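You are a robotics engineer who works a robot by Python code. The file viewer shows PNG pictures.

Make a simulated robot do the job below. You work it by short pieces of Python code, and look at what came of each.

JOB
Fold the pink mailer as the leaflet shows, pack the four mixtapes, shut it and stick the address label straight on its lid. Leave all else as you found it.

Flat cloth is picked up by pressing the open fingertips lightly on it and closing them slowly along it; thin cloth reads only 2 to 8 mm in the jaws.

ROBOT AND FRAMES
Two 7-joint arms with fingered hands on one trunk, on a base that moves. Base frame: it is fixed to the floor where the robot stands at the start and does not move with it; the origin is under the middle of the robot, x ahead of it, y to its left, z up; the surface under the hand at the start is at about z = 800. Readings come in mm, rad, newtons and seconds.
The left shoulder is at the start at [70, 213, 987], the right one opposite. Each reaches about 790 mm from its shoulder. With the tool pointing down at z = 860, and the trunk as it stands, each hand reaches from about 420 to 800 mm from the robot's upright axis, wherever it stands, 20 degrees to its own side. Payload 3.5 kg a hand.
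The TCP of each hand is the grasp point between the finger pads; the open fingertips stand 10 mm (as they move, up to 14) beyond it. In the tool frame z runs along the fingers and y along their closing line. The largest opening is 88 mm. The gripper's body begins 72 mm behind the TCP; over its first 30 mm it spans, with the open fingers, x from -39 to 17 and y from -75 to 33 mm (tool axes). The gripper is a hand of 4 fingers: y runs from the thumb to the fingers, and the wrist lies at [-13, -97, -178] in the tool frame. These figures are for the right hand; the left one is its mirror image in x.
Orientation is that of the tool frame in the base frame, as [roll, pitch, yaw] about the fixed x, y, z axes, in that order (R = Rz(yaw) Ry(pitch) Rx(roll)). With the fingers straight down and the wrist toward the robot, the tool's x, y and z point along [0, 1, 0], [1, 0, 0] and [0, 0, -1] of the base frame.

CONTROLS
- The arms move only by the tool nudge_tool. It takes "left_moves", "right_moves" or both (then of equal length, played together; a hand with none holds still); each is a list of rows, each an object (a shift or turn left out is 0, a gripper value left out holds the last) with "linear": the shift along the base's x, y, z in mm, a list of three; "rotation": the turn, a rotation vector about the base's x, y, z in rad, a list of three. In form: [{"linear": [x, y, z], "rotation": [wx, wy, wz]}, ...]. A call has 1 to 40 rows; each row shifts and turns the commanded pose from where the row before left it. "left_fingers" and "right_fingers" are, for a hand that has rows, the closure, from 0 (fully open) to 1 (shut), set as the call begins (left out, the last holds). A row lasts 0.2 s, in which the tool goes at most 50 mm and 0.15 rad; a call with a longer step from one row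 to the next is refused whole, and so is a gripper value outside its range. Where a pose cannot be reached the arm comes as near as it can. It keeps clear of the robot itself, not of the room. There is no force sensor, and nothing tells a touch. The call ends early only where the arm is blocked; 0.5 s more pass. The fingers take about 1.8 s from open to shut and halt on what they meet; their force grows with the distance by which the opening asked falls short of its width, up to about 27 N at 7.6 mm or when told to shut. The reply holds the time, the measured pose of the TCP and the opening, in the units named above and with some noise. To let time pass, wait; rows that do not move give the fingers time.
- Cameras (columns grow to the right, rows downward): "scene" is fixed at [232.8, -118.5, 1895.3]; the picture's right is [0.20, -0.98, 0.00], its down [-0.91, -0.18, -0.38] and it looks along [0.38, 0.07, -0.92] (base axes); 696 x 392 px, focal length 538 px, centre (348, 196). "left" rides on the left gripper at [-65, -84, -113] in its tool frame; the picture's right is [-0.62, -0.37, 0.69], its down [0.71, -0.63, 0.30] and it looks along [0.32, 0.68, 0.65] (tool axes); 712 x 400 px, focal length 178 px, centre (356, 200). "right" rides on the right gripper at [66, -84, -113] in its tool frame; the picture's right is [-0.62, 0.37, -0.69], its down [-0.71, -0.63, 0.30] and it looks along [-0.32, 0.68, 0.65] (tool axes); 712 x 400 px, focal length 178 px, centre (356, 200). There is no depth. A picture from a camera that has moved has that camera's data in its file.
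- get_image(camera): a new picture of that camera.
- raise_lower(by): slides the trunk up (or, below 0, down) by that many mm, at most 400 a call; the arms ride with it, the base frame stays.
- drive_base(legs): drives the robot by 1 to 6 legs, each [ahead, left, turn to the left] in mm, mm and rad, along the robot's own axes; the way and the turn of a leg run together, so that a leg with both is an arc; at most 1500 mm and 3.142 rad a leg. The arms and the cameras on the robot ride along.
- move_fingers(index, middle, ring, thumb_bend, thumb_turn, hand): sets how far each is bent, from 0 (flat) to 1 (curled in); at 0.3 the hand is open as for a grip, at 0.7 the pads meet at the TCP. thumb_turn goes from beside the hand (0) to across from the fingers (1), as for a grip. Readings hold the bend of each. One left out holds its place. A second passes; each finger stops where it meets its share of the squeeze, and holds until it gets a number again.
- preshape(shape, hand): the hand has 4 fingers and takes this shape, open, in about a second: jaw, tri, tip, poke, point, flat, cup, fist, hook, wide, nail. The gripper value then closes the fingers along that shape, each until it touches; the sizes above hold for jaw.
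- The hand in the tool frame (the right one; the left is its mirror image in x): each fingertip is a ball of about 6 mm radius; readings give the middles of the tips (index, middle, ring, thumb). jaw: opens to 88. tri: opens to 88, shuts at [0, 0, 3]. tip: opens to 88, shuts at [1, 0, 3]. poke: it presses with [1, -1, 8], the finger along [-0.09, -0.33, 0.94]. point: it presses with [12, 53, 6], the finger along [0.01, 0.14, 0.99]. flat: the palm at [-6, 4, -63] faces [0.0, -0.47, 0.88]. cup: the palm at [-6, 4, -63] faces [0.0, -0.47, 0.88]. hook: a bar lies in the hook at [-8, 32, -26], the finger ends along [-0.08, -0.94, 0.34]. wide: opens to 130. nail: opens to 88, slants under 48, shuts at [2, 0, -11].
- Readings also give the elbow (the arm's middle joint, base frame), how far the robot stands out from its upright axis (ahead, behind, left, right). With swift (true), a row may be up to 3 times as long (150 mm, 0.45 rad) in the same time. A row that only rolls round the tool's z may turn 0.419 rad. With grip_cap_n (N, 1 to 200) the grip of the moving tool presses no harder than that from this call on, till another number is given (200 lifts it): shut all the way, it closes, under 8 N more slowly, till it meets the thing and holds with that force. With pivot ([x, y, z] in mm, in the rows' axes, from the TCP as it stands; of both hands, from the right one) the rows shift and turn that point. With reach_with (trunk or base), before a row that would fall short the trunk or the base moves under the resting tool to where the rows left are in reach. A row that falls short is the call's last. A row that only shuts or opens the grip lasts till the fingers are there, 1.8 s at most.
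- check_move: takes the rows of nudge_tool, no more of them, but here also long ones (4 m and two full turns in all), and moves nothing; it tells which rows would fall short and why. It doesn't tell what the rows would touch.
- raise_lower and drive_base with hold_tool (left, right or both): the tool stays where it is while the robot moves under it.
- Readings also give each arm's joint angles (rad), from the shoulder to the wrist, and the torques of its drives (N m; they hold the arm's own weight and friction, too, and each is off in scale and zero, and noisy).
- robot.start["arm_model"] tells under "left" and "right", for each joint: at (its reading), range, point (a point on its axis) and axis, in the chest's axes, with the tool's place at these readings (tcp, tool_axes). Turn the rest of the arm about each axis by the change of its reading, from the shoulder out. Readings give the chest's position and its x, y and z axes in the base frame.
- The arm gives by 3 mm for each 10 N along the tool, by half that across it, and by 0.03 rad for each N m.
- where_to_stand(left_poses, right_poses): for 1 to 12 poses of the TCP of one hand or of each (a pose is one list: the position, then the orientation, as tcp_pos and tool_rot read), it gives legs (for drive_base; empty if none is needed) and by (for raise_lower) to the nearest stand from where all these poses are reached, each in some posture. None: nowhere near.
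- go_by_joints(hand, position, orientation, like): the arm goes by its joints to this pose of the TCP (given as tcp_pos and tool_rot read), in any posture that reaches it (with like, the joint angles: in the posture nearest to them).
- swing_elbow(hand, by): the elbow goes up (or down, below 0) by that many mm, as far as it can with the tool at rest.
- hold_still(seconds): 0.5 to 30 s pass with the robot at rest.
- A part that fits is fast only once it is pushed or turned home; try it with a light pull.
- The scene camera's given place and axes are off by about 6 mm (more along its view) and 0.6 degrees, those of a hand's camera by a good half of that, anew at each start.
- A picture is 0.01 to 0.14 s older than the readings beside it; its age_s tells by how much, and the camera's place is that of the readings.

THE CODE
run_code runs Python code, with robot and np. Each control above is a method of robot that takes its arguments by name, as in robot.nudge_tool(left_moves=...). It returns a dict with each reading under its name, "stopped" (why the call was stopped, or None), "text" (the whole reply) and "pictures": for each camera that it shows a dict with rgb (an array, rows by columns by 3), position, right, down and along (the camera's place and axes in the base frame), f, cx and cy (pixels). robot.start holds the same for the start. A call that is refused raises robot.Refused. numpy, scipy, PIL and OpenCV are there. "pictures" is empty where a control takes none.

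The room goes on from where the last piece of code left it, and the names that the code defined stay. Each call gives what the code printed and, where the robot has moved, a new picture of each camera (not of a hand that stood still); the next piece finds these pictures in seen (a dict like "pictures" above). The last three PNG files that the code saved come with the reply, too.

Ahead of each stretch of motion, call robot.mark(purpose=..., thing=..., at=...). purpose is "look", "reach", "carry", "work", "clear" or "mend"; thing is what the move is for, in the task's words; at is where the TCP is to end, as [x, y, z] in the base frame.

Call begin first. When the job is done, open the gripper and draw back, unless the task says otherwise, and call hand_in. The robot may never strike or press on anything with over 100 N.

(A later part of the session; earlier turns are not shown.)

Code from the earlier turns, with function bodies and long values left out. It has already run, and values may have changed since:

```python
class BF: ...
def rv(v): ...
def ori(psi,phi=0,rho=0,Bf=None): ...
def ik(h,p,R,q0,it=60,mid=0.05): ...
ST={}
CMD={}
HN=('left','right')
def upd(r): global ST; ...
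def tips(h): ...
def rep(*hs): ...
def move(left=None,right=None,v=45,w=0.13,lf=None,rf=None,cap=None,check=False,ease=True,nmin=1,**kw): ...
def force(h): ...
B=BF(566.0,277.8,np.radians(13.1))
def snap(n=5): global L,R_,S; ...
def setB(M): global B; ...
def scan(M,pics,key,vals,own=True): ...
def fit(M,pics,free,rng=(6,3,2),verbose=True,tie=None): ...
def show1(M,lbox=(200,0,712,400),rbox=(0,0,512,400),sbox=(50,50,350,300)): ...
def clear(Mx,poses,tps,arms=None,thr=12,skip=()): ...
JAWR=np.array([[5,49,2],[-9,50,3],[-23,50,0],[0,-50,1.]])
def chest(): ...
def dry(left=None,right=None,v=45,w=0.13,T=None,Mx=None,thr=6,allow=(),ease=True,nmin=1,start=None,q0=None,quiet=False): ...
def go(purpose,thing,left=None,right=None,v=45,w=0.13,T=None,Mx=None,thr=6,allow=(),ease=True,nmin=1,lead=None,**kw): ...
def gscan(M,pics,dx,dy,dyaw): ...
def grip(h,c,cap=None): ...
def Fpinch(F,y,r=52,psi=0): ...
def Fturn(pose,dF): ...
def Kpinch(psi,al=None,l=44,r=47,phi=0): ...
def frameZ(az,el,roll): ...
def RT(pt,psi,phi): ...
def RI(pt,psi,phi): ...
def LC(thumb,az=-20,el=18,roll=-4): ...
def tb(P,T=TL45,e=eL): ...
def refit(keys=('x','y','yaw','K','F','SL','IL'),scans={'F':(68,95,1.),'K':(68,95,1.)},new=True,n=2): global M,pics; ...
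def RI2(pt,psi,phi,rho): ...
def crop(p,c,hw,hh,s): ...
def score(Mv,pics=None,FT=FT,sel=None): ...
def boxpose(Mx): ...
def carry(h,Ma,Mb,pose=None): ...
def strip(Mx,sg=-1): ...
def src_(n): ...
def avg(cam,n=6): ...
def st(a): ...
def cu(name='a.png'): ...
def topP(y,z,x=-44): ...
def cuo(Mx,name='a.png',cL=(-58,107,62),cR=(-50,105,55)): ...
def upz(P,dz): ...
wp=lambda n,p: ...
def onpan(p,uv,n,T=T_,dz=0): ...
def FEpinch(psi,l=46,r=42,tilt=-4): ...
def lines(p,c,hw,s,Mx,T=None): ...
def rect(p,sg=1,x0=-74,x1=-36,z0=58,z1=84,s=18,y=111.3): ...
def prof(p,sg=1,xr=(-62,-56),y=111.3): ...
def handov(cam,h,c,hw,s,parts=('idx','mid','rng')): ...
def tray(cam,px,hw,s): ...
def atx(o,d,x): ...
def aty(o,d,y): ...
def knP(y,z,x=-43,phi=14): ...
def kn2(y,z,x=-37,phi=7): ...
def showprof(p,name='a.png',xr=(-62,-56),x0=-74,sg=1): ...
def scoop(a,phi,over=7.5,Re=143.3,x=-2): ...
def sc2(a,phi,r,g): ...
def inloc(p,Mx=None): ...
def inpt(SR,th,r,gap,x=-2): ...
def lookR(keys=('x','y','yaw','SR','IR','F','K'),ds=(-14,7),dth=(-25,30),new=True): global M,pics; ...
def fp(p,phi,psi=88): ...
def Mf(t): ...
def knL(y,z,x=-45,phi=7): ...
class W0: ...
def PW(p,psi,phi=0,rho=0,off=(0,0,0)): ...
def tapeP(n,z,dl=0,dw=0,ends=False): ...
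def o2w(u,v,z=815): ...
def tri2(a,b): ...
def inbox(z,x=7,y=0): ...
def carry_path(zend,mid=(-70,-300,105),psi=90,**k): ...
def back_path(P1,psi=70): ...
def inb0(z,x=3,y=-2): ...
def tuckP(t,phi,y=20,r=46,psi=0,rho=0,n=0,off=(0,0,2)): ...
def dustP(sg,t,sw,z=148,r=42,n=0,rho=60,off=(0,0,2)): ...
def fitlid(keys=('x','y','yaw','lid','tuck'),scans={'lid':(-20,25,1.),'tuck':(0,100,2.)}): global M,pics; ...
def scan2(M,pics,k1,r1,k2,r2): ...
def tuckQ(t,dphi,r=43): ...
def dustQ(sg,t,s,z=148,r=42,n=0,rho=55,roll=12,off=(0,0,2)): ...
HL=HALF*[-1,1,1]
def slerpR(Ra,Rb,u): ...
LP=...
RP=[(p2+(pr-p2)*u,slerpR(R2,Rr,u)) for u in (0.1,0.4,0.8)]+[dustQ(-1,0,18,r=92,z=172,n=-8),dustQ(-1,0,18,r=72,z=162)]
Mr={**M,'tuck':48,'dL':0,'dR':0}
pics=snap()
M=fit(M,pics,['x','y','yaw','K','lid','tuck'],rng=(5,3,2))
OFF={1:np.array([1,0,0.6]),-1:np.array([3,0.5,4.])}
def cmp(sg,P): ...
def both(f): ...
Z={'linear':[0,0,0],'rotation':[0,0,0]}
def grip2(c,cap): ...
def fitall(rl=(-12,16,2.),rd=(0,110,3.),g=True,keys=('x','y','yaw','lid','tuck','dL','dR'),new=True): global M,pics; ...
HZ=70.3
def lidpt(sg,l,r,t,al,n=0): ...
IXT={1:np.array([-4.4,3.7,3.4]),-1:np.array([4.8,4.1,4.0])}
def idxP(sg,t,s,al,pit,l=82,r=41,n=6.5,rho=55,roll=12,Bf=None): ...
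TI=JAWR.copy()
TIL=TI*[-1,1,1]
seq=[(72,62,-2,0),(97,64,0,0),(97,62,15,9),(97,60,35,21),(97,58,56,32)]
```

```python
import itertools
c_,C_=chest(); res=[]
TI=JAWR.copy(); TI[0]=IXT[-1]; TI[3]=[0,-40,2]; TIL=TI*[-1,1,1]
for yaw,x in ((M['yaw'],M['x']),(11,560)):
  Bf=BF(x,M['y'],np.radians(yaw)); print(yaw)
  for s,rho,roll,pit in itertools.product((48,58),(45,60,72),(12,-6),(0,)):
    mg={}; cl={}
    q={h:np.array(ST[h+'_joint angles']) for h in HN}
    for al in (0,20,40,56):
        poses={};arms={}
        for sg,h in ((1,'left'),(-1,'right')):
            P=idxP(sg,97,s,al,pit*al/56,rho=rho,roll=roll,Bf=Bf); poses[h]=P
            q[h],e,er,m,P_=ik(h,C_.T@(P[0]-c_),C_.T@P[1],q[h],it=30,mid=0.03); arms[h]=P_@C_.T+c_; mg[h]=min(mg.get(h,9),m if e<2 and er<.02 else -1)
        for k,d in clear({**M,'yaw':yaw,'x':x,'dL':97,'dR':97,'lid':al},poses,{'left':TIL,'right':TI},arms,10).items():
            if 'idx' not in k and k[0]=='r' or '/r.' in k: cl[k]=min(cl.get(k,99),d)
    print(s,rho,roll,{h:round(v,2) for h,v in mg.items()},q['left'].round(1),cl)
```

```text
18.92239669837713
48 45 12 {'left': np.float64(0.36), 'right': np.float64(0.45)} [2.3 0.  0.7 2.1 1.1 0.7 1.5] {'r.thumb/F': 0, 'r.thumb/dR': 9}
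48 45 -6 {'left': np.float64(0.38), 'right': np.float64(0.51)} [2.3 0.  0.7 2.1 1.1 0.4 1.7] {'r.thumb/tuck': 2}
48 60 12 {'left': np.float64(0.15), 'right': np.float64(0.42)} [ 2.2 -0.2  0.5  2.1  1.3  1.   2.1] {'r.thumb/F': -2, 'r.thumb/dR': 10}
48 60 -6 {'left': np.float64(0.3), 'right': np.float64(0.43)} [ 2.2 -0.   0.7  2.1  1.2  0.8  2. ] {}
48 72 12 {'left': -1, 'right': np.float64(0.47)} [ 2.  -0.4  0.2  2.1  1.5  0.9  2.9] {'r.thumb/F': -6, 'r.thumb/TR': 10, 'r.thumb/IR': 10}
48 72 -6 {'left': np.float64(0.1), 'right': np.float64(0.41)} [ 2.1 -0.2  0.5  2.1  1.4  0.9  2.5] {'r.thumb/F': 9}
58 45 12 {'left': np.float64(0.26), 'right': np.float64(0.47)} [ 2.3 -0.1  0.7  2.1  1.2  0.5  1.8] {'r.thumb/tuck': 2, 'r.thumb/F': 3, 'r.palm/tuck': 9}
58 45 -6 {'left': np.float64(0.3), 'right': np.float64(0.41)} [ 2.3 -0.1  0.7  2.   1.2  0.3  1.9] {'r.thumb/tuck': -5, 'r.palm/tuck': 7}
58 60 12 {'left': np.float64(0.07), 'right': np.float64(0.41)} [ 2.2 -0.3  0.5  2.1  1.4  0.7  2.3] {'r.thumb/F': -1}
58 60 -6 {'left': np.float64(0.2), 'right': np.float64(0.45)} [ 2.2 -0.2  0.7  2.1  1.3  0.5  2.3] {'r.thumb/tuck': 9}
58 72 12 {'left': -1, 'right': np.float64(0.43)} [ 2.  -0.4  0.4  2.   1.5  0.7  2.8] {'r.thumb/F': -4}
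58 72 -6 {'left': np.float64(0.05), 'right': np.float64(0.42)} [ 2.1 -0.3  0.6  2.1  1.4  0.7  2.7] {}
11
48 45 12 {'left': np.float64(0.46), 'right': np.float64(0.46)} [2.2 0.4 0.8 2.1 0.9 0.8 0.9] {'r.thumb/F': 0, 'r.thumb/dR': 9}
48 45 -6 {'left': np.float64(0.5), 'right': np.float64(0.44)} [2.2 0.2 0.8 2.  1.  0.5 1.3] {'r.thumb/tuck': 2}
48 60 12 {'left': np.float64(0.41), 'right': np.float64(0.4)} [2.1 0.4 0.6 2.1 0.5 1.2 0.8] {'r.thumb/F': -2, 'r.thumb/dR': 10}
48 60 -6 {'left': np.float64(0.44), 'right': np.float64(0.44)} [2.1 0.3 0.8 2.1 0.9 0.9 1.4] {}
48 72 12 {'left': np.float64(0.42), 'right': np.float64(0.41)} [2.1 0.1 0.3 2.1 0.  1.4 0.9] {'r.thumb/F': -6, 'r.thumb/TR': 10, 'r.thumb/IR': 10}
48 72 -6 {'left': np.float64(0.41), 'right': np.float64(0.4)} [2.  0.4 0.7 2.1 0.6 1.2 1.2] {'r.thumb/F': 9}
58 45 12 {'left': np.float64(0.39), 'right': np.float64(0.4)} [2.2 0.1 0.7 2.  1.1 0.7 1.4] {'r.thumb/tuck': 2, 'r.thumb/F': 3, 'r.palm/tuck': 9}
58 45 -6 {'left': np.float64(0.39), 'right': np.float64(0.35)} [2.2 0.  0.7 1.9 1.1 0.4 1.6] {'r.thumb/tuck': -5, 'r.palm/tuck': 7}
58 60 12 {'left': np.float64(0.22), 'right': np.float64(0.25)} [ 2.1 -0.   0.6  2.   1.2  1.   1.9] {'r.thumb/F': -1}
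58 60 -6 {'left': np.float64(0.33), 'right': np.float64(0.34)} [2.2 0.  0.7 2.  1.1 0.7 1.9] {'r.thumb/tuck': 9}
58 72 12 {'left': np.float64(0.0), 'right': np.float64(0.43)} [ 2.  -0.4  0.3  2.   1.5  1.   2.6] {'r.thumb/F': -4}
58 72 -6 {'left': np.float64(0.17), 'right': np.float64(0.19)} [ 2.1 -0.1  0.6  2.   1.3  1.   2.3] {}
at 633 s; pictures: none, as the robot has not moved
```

```python
XC=70.0; M0=dict(M); LP=[];RP=[]
for u,t,s in ((0.35,60,53),(0.7,69,57),(1.0,78,61)):
    Mb={**M0,'yaw':M0['yaw']+(11-M0['yaw'])*u,'x':M0['x']+(558-M0['x'])*u}; setB(Mb)
    LP.append(cmp(1,dustQ(1,t,s,r=43,z=149))); RP.append(cmp(-1,dustQ(-1,t,s,r=43,z=149)))
M={**Mb,'dL':72,'dR':72}
go('work','dust flaps of the lid',left=LP,right=RP,v=10,w=0.08,Mx=lambda u:{**M0,'yaw':M0['yaw']+(11-M0['yaw'])*u,'x':M0['x']+(558-M0['x'])*u,'dL':47+28*u,'dR':47+28*u})
fitall(rd=(50,100,2.)); setB(M); rep(); print(force('left')[0],force('right')[0])
```

```text
5 rows; margins {'left': (0.33, 1), 'right': (0.31, 5)} end q {'l': [2.3, 0.1, 0.6, 1.9, 0.9, 0.6, 1.4], 'r': [2.1, 0.4, 1.0, 1.8, 1.2, 0.8, 1.0]} 
  BAD {} 
  near {'l.idx/dL': (-7, 1), 'l.mid/dL': (-7, 1), 'r.idx/dR': (-7, 1), 'l.rng/dL': (-7, 2), 'r.mid/dR': (-7, 2), 'r.rng/dR': (-5, 1), 'l.thumb/dL': (1, 1), 'r.thumb/dR': (1, 1)}
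5 rows; every row is in reach
fit {'x': '555.0±0.2', 'y': '206.5±0.1', 'yaw': '12.9±0.1', 'lid': '-3.7±0.1', 'tuck': '48.6±0.2', 'dL': '75.5±0.5', 'dR': '74.4±0.5'} n [267, 116, 85] med 0.40
left tcp [ 33.3 114.8 150.2] err [-1.1  4.3 -0.5] rot [0.01  0.002 0.015] gap 0.0 bend [0.69, 0.71, 0.73, 0.69, 1.0]
   tips [[40.9, 113.5, 154.0], [33.3, 118.1, 144.5], [21.7, 123.5, 133.5], [32.1, 107.9, 150.3]] 
   tool [[-6.6, 4.1, 3.7], [6.1, 1.6, 2.0], [21.8, -3.0, -2.1], [-2.9, -6.1, 1.9]] 
   q [2.45, -0.157, 0.403, 1.916, 0.749, 0.546, 1.559] tq [10.44, 0.15, 2.79, -3.53, -1.13, 1.69, -0.03]
right tcp [  28.5 -113.9  151.1] err [-0.6 -3.5 -3. ] rot [-0.006  0.001 -0.006] gap 0.0 bend [0.66, 0.72, 0.73, 0.7, 1.0]
   tips [[36.4, -114.7, 154.6], [27.3, -118.3, 144.0], [16.0, -121.9, 133.4], [28.2, -107.6, 151.2]] 
   tool [[5.6, 5.6, 3.4], [-8.1, 1.7, 1.6], [-22.8, -3.4, -1.9], [2.7, -5.3, 2.0]] 
   q [2.063, 0.391, 1.065, 1.852, 1.187, 0.86, 1.059] tq [13.79, -3.9, 7.78, -0.84, -1.43, 0.56, -0.07]
[-2.5  7.2  2.8] [ 2.9 -7.2 -0.1]
at 634 s; pictures: scene, right, left, s.png, h.png
```

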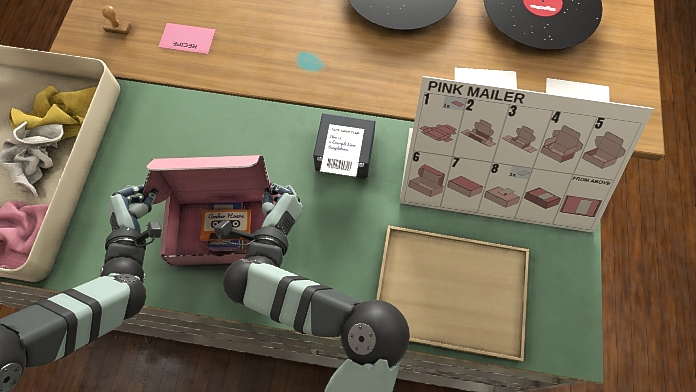

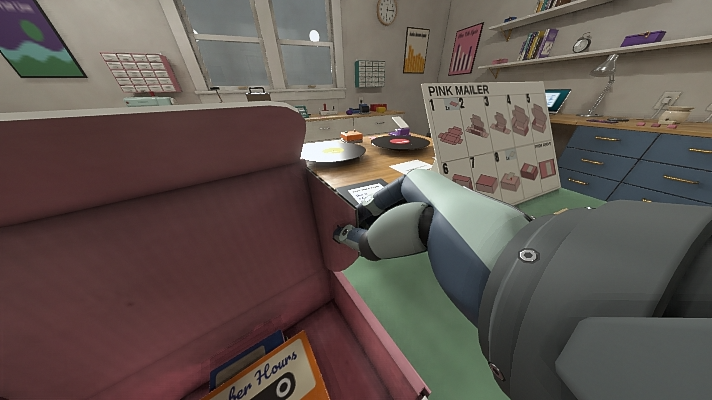

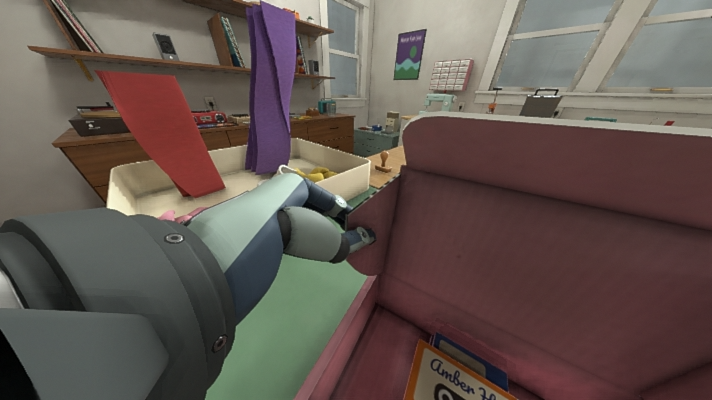

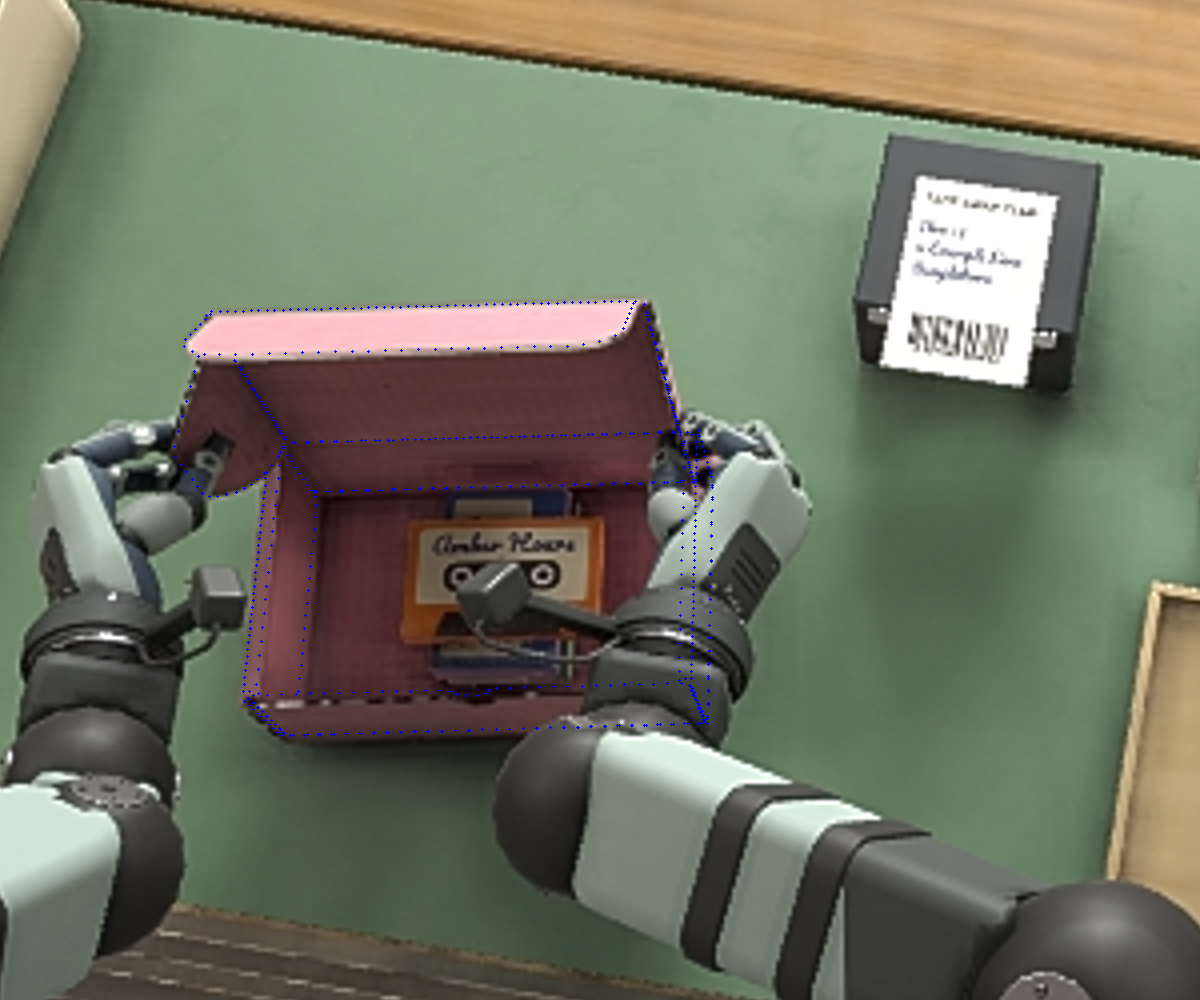

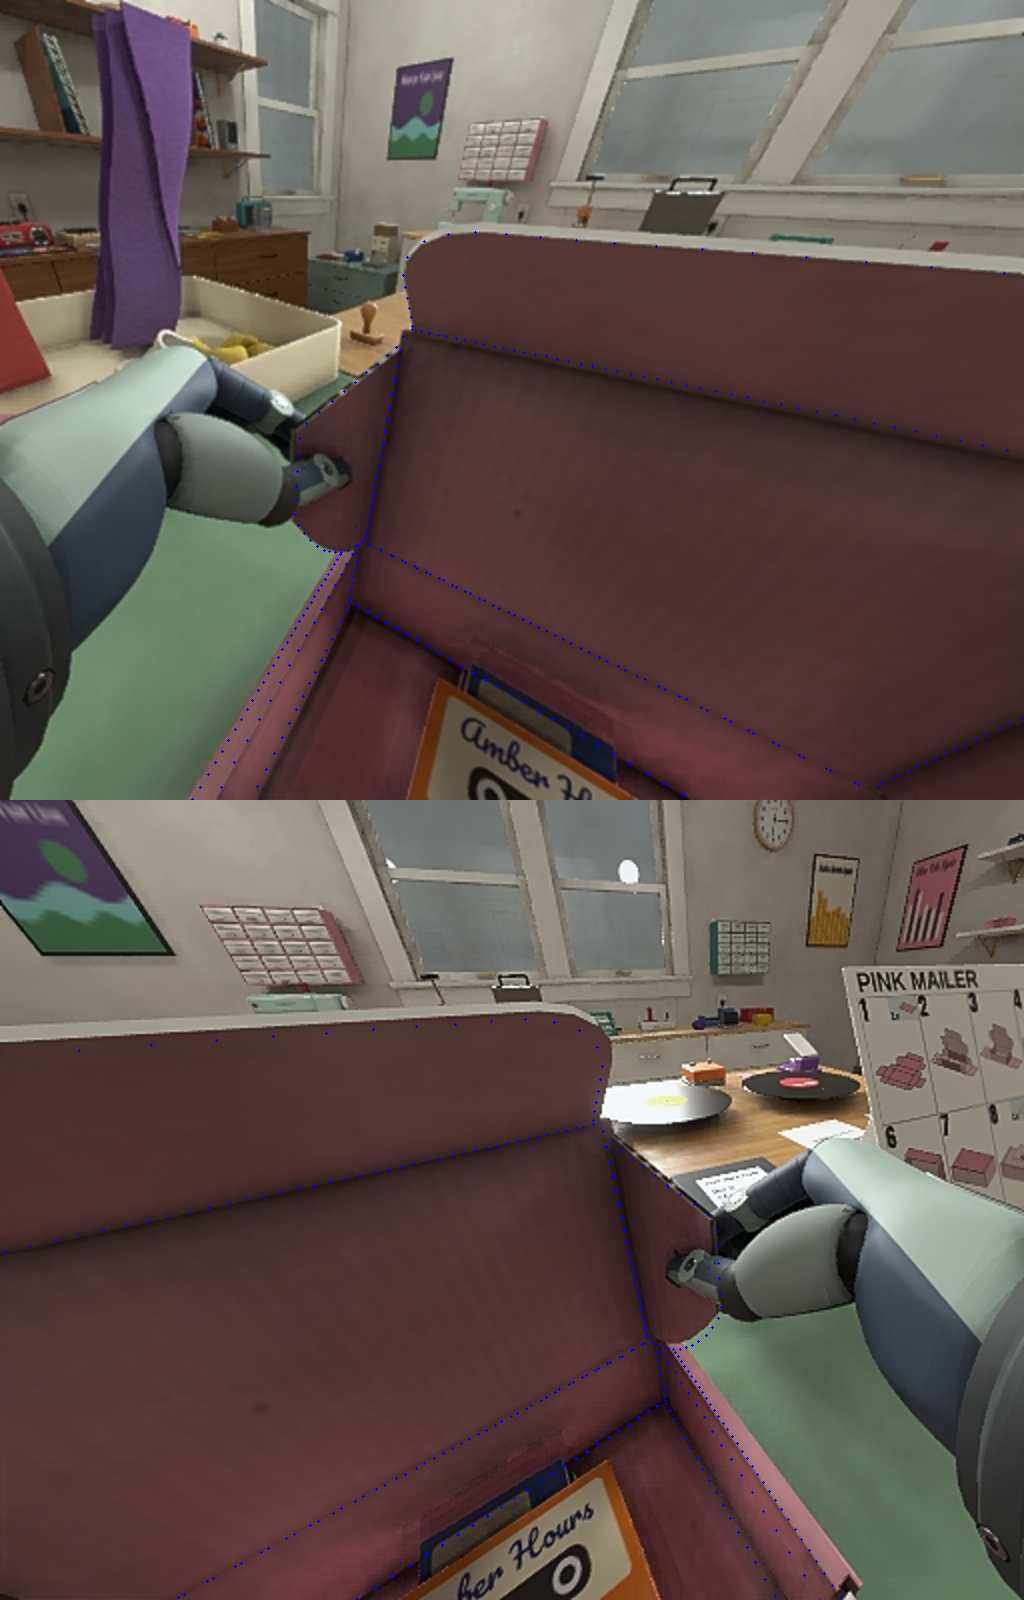

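```python
robot.mark(purpose='work',thing='dust flaps of the lid',at=[float(a) for a in CMD['right'][0].round(1)])
for h in ('left','right'):
    upd(robot.move_fingers(hand=h,thumb_bend=0.42,middle=0.52,ring=0.45))
fitall(rd=(40,100,2.)); setB(M); rep(); print(force('left')[0],force('right')[0])
```

```text
fit {'x': '554.6±0.1', 'y': '215.5±0.1', 'yaw': '12.4±0.1', 'lid': '-1.8±0.1', 'tuck': '49.2±0.2', 'dL': '99.7±0.3', 'dR': '67.8±0.5'} n [298, 136, 83] med 0.45
left tcp [ 31.2 103.7 149.4] err [-0.6  1.7 -1.3] rot [0.002 0.004 0.006] gap 23.4 bend [0.69, 0.53, 0.45, 0.46, 1.0]
   tips [[37.3, 102.3, 151.6], [47.5, 121.4, 149.2], [41.8, 140.6, 137.0], [12.3, 76.0, 142.2]] 
   tool [[-4.8, 2.9, 3.6], [2.1, 23.6, 4.4], [22.9, 33.2, -0.4], [0.2, -34.2, 2.1]] 
   q [2.449, -0.155, 0.405, 1.913, 0.738, 0.548, 1.552] tq [10.28, 2.51, 0.85, -3.06, -0.07, 0.9, -0.03]
right tcp [  26.9 -120.   150.1] err [-1.7 -1.  -4. ] rot [0.001 0.004 0.002] gap 27.9 bend [0.65, 0.53, 0.48, 0.45, 1.0]
   tips [[35.8, -120.7, 152.0], [38.4, -142.1, 142.4], [35.3, -153.3, 130.3], [7.4, -90.9, 140.1]] 
   tool [[4.8, 5.9, 5.1], [-11.3, 23.1, 4.3], [-27.2, 28.4, 4.8], [-2.9, -36.2, 2.8]] 
   q [2.063, 0.391, 1.066, 1.854, 1.175, 0.857, 1.049] tq [13.61, -0.84, 5.54, -2.05, -0.46, 0.53, -0.06]
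[-2.2  1.7  3.4] [ 1.1 -1.6  0.8]
at 637 s; pictures: scene, right, left, s.png, h.png
```

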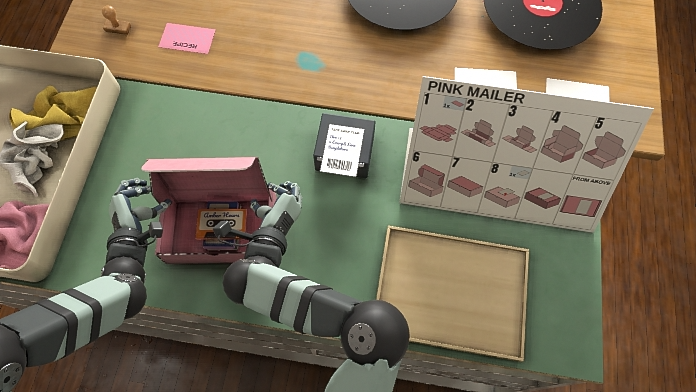

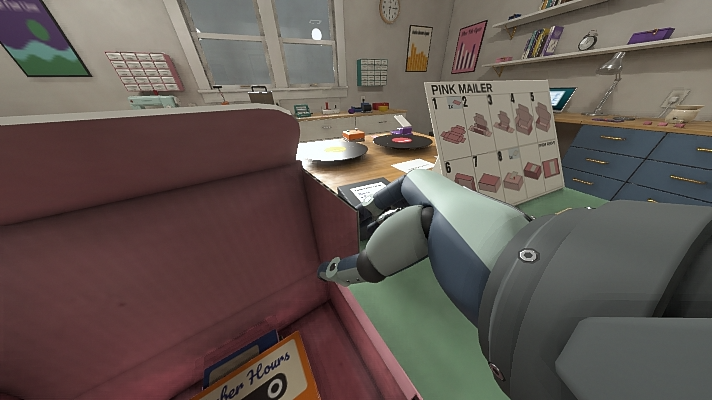

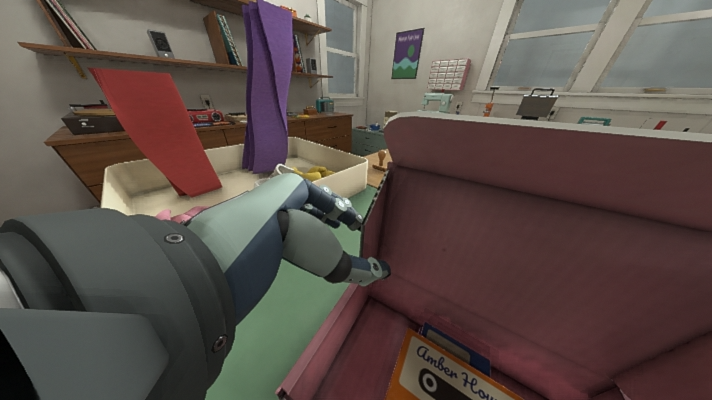

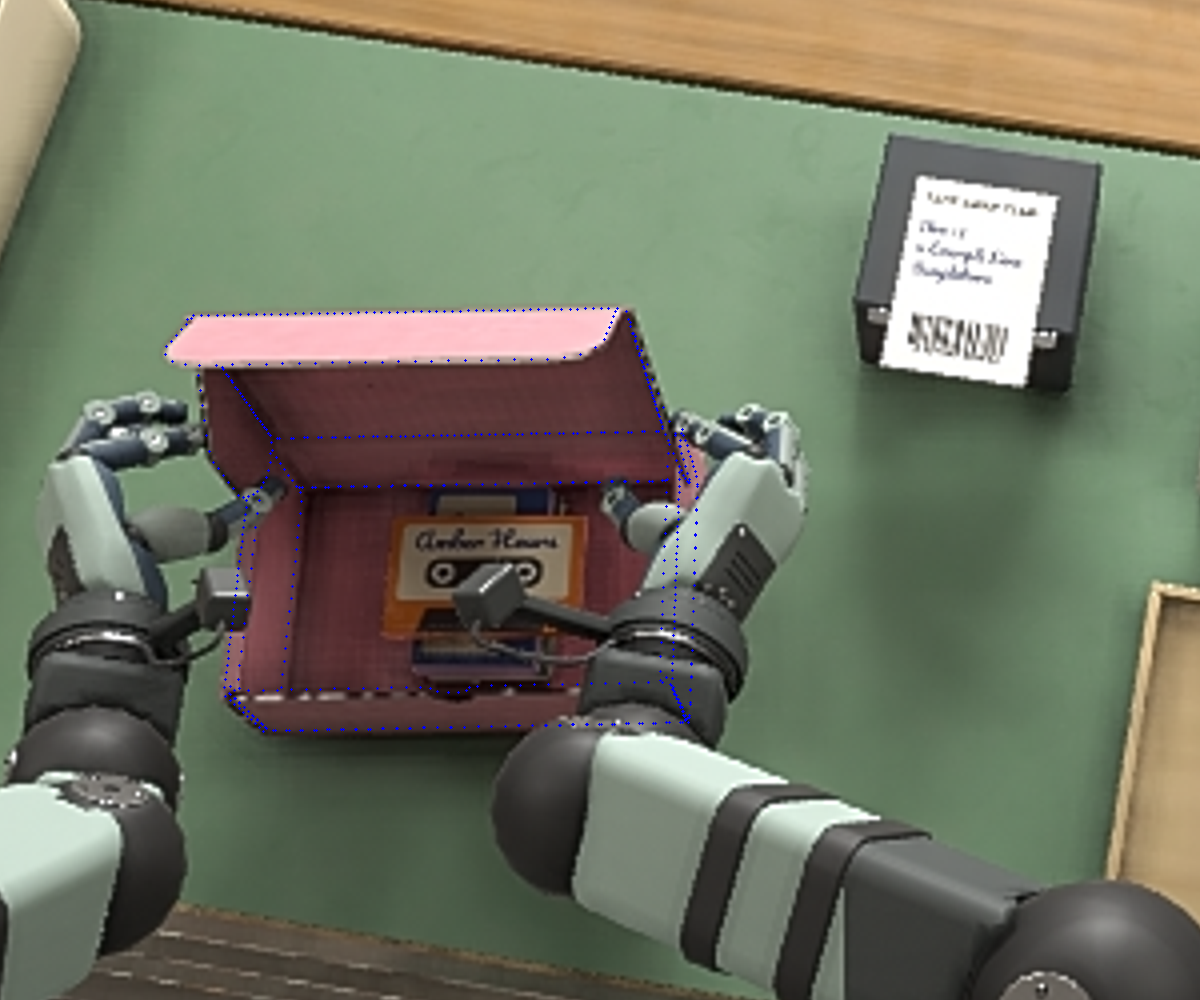

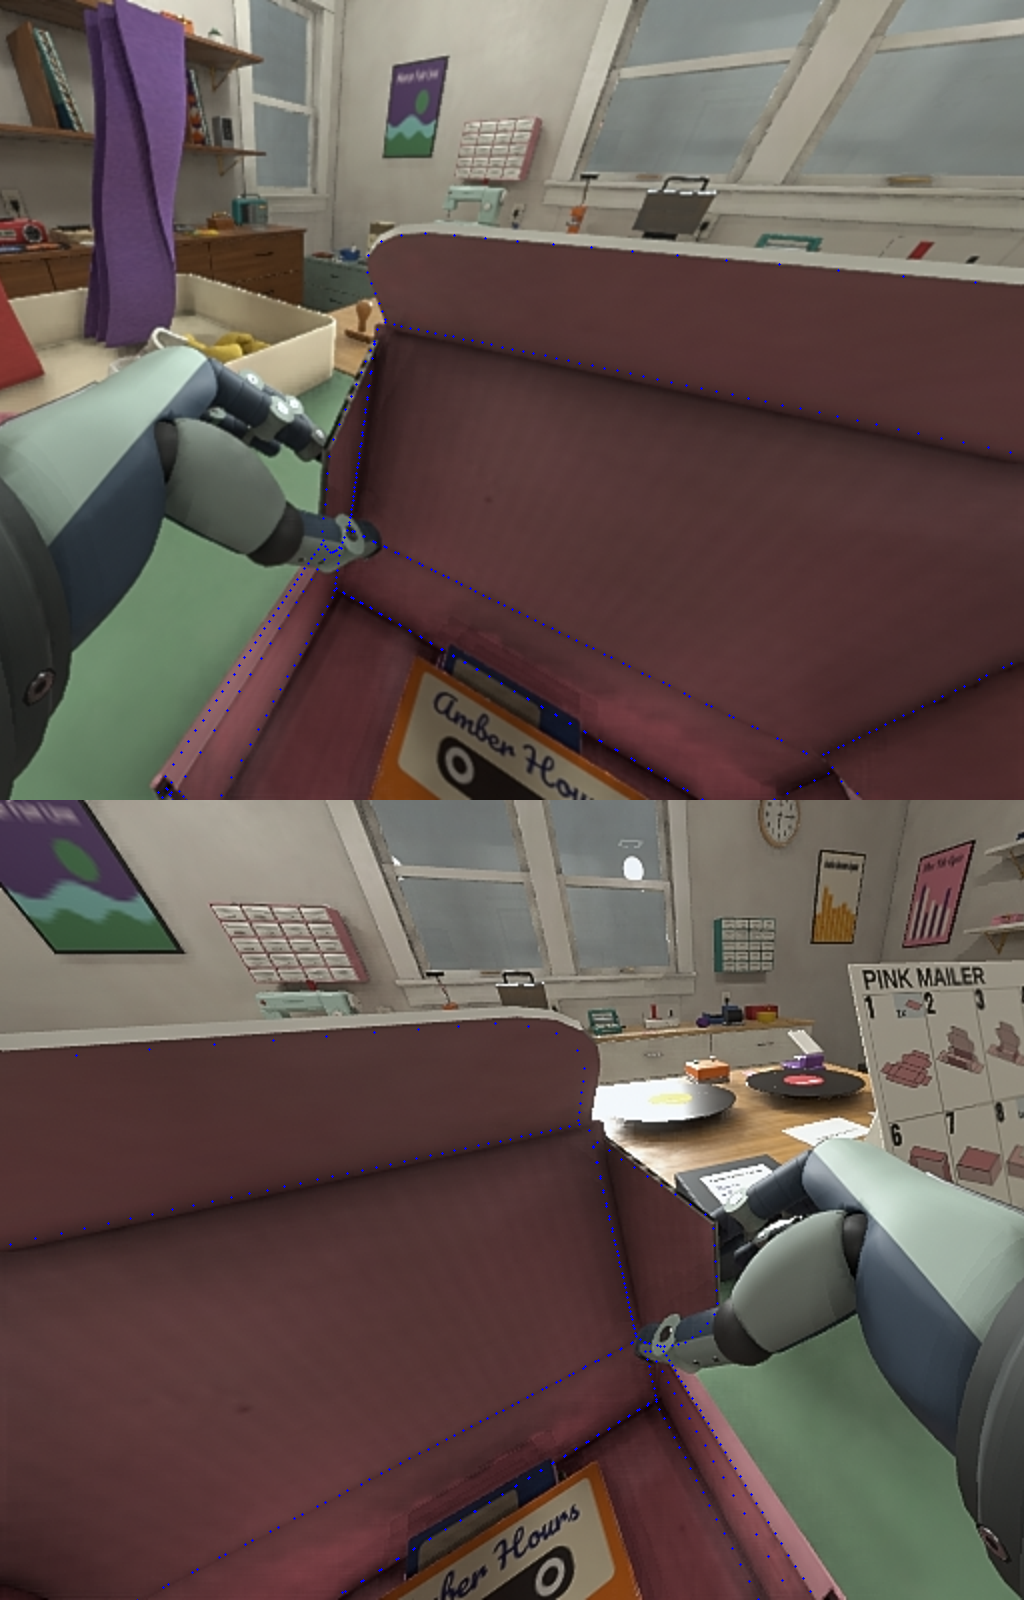

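```python
IXT={1:np.array(ST['left_fingertips'][0]),-1:np.array(ST['right_fingertips'][0])}
OFF={1:np.array([0.6,0,1.3]),-1:np.array([1.7,0,4.])}
kw=dict(l=82,r=34,n=6.0,rho=57)
seq=[(99,58,-1,0,6),(100,56,6,0,0),(100,56,15,0,-3)]
PP=both(lambda sg:[idxP(sg,t,s,al,pit,roll=ro,**kw) for t,s,al,pit,ro in seq])
f=lambda u:{**M,'dL':99,'dR':min(99,68+u*70),'lid':max(-1,(u-0.45)/0.55*15)}
go('work','lid of the mailer',**PP,Mx=f,v=8,w=0.07,thr=8)
M.update(dL=99,dR=99,lid=12); fitall(rl=(-4,24,1.),rd=(60,120,2.)); setB(M); rep(); print(force('left')[0],force('right')[0])
```

```text
7 rows; margins {'left': (0.34, 1), 'right': (0.33, 1)} end q {'l': [2.3, 0.2, 0.7, 1.9, 1.0, 0.6, 1.5], 'r': [2.2, 0.3, 1.0, 1.9, 1.1, 0.7, 1.3]} 
  BAD {} 
  near {'r.idx/dR': (-5, 2), 'l.idx/dL': (-4, 1)}
7 rows; every row is in reach
fit {'x': '550.7±0.1', 'y': '215.9±0.1', 'yaw': '13.3±0.1', 'lid': '6.9±0.1', 'tuck': '46.8±0.1', 'dL': '99.9±0.6', 'dR': '93.9±0.3'} n [227, 209, 177] med 0.51
left tcp [ 12.5 100.6 139.1] err [-1.1  0.5 -0.8] rot [0.005 0.004 0.005] gap 24.7 bend [0.67, 0.53, 0.45, 0.46, 1.0]
   tips [[19.6, 101.0, 140.8], [27.3, 118.9, 133.9], [19.3, 134.8, 118.8], [-4.8, 71.0, 139.2]] 
   tool [[-4.7, 4.1, 3.8], [2.1, 23.6, 4.4], [22.9, 33.2, -0.4], [0.2, -34.2, 2.1]] 
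   q [2.471, -0.089, 0.478, 1.983, 0.757, 0.478, 1.723] tq [9.64, 1.53, 1.07, -2.6, 0.11, 0.68, -0.04]
right tcp [   6.6 -101.6  138.8] err [-2.1 -0.6 -4.8] rot [0.001 0.003 0.008] gap 28.4 bend [0.64, 0.53, 0.48, 0.45, 1.0]
   tips [[16.0, -103.5, 139.8], [16.4, -122.1, 125.9], [11.7, -131.3, 113.1], [-11.9, -70.4, 136.5]] 
   tool [[4.9, 6.5, 5.1], [-11.3, 23.1, 4.3], [-26.6, 29.0, 3.8], [-2.9, -36.2, 2.8]] 
   q [2.042, 0.403, 1.138, 1.915, 1.225, 0.766, 1.258] tq [12.83, -1.33, 5.32, -1.38, -0.21, 0.44, -0.06]
[-0.7  1.   3.6] [ 3.7 -1.1  0.7]
at 639 s; pictures: scene, right, left, s.png, h.png
```

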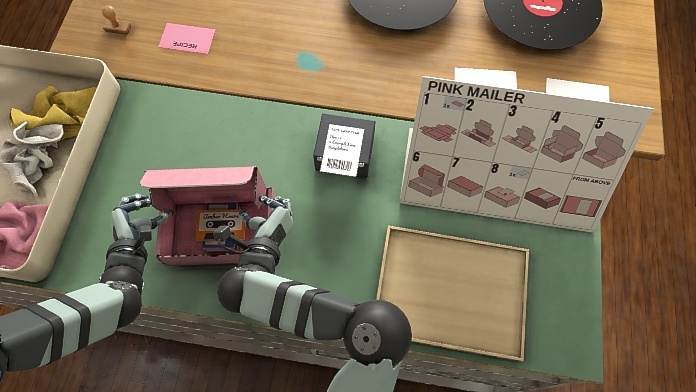

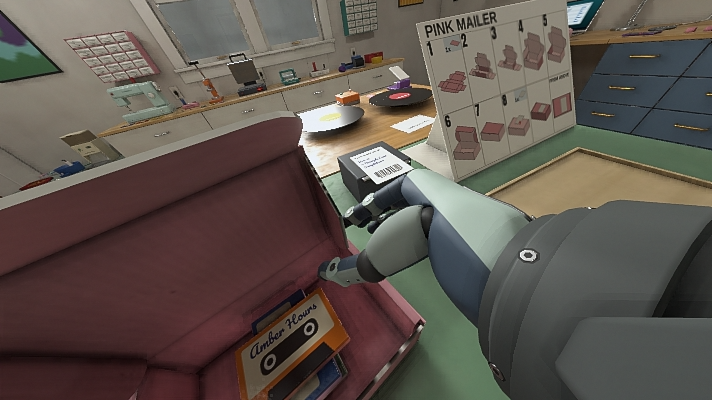

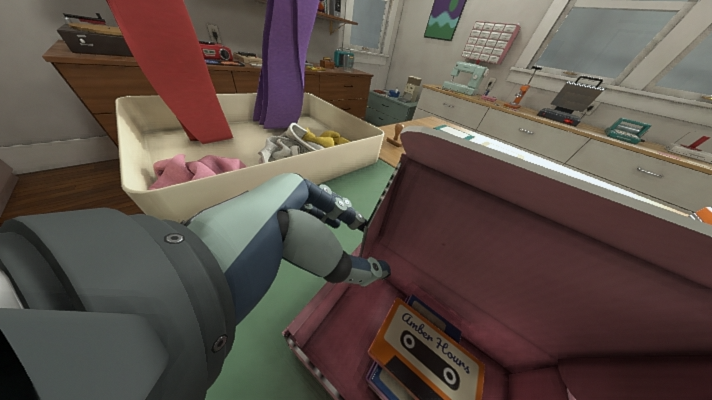

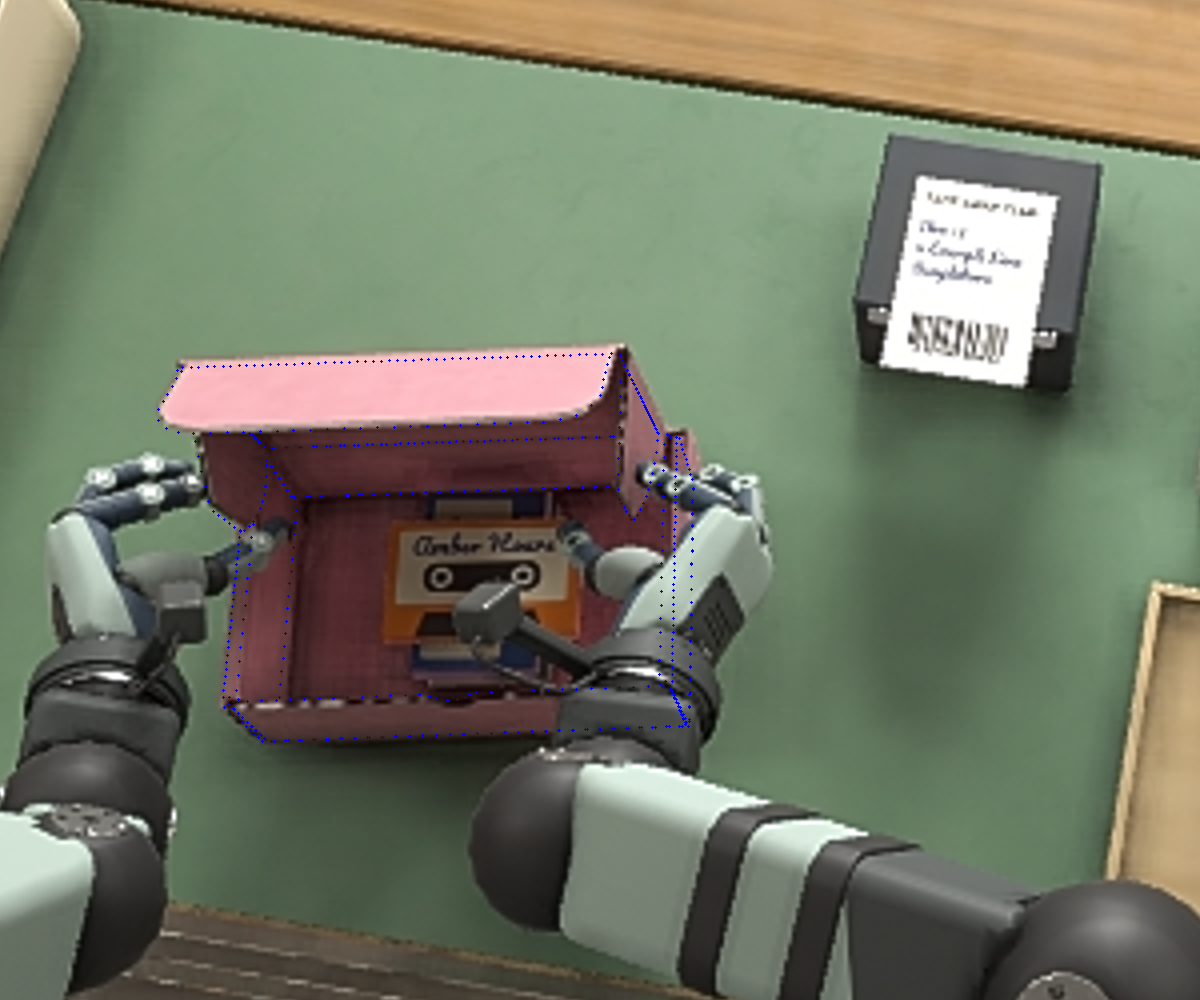

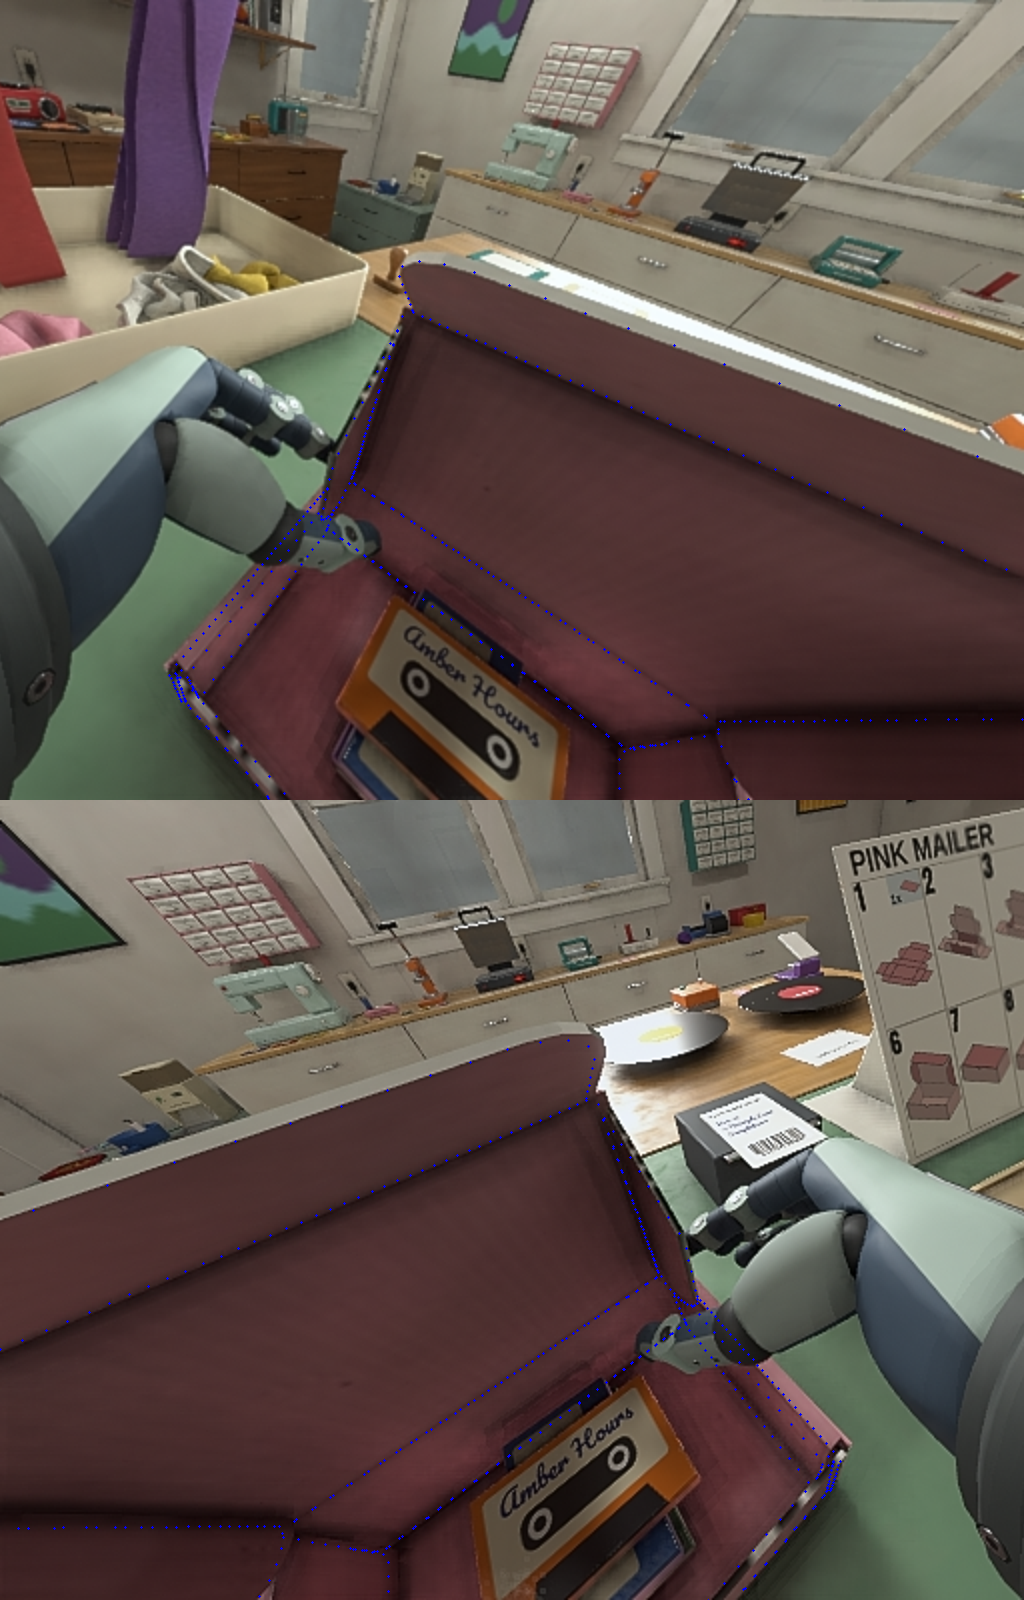

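```python
TY=np.array([[4.5,26,3.5],[-9.3,26,3.3],[-23,26,0.2],[0,-26.5,2.5]]); TYL=TY*[-1,1,1]
def corP(sg,t,s,al,l=108,r=40,n=7,rho=65,roll=0,pit=None,dd=0):
    pit=al if pit is None else pit
    R=B.R@rv([0,-np.radians(pit),0])@ori(sg*s,0,-sg*rho)@rv([0,0,np.radians(sg*roll)])
    return B.w(lidpt(sg,l,r,t,al,n))-R@TY[3],R
def thP(sg,p,s,rho=62,roll=0):
    R=ori(sg*s,0,-sg*rho,B)@rv([0,0,np.radians(sg*roll)]); return B.w((p[0],sg*p[1],p[2]))-R@TY[3],R
OFF={1:np.array([1,0,1.]),-1:np.array([2,0,4.5])}
def way(sg): return [thP(sg,(-8,112,142),50,57,-3),thP(sg,(-4,146,152),32,60),thP(sg,(22,162,168),10),thP(sg,(44,150,177),-4,65)]
def push(sg): return [corP(sg,50,-7,1,n=9),corP(sg,75,-12,1),corP(sg,98,-15,1,r=41)]
def down(sg): return [corP(sg,98,-15,al,l=l,r=44) for al,l in ((12,100),(26,92),(42,94),(57,100))]
Mr={**M,'dL':52,'dR':50,'lid':1}
ok,q,cur=dry(**both(way),Mx=lambda u:{**Mr,'dL':max(52,99-u*260),'dR':max(50,94-u*260)},T={'left':TYL,'right':TY},v=30,thr=8)
ok,q,cur=dry(**both(push),Mx=lambda u:{**Mr,'dL':max(52,98*u),'dR':max(50,98*u)},T={'left':TYL,'right':TY},v=12,start=cur,q0=q,thr=8)
ok,q,cur=dry(**both(down),Mx=lambda u:{**Mr,'dL':97,'dR':97,'lid':57*u},T={'left':TYL,'right':TY},v=12,start=cur,q0=q,thr=8)
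move(**both(lambda sg:way(sg)+push(sg)+down(sg)),check=True)
```

```text
10 rows; margins {'left': (0.45, 3), 'right': (0.41, 1)} end q {'l': [2.1, 0.6, 0.5, 1.2, -0.5, -0.5, 0.3], 'r': [1.8, 0.7, 1.1, 1.1, -0.0, -0.7, -0.1]} 
  BAD {} 
  near {}
6 rows; margins {'left': (0.9, 5), 'right': (0.97, 6)} end q {'l': [2.0, 0.6, 0.6, 1.2, -0.6, -0.6, 0.2], 'r': [1.8, 0.6, 1.1, 1.0, -0.1, -0.8, -0.1]} 
  BAD {} 
  near {'r.thumb/dR': (-8, 3), 'l.thumb/dL': (-8, 4), 'l.idx/lid': (2, 6), 'r.idx/lid': (3, 6), 'l.mid/lid': (4, 6), 'r.mid/lid': (5, 6)}
10 rows; margins {'left': (0.43, 10), 'right': (0.68, 10)} end q {'l': [1.7, 0.8, 0.6, 1.6, -1.0, -0.2, -1.0], 'r': [1.5, 0.8, 1.0, 1.5, -0.8, -0.4, -1.1]} 
  BAD {} 
  near {'r.thumb/dR': (-4, 1), 'l.thumb/dL': (-4, 2), 'l.idx/lid': (-4, 9), 'l.mid/lid': (-2, 9), 'r.idx/lid': (-1, 9), 'l.rng/lid': (0, 9), 'r.mid/lid': (1, 9), 'l.rng/dL': (2, 9), 'r.rng/lid': (4, 9), 'l.mid/dL': (5, 9), 'r.rng/dR': (5, 9), 'l.arm/basket': (11, 9)}
20 rows; every row is in reach
at 639 s; pictures: scene
```

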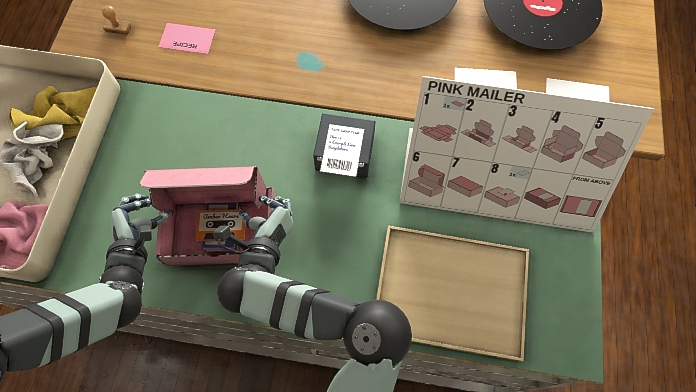

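```python
go('reach','dust flaps of the lid',**both(way),Mx=lambda u:{**Mr,'dL':max(52,99-u*260),'dR':max(50,94-u*260)},T={'left':TYL,'right':TY},v=30,thr=8,lf=0.55,rf=0.55,cap=27)
M.update(dL=52,dR=50,lid=2); fitall(rl=(-4,12,1.),rd=(30,80,2.)); setB(M); rep()
```

```text
10 rows; margins {'left': (0.45, 3), 'right': (0.41, 1)} end q {'l': [2.1, 0.6, 0.5, 1.2, -0.5, -0.5, 0.3], 'r': [1.8, 0.7, 1.1, 1.1, -0.0, -0.7, -0.1]} 
  BAD {} 
  near {}
10 rows; every row is in reach
fit {'x': '552.6±0.1', 'y': '211.2±0.1', 'yaw': '13.4±0.1', 'lid': '-1.3±0.1', 'tuck': '49.0±0.3', 'dL': '53.9±0.4', 'dR': '50.2±0.4'} n [279, 318, 315] med 0.60
left tcp [ 69.4 156.2 178.9] err [-1.8  1.  -0.2] rot [0.008 0.004 0.003] gap 39.3 bend [0.52, 0.52, 0.52, 0.52, 1.0]
   tips [[95.2, 148.5, 181.7], [95.4, 154.8, 169.0], [95.9, 164.4, 157.6], [42.6, 155.2, 177.4]] 
   tool [[-5.2, 26.3, 4.1], [9.0, 26.1, 3.9], [23.4, 26.0, 0.1], [0.2, -26.6, 3.3]] 
   q [2.124, 0.538, 0.236, 1.227, -0.74, -0.36, 0.415] tq [14.01, -4.22, 2.3, -3.12, -0.9, 0.57, 0.02]
right tcp [  70.2 -146.2  179.4] err [-1.4 -0.6 -3.2] rot [-0.003  0.005  0.   ] gap 39.6 bend [0.52, 0.52, 0.52, 0.52, 1.0]
   tips [[95.2, -139.8, 182.8], [96.0, -146.1, 170.0], [97.0, -153.8, 157.9], [44.3, -145.9, 177.5]] 
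   tool [[5.2, 25.4, 2.8], [-9.1, 25.8, 2.5], [-23.3, 26.4, 0.6], [-0.9, -25.8, 2.8]] 
   q [1.82, 0.695, 1.066, 1.096, -0.028, -0.667, -0.126] tq [16.31, -1.1, 5.68, -2.07, -1.12, 0.17, -0.05]
at 641 s; pictures: scene, right, left, s.png, h.png
```

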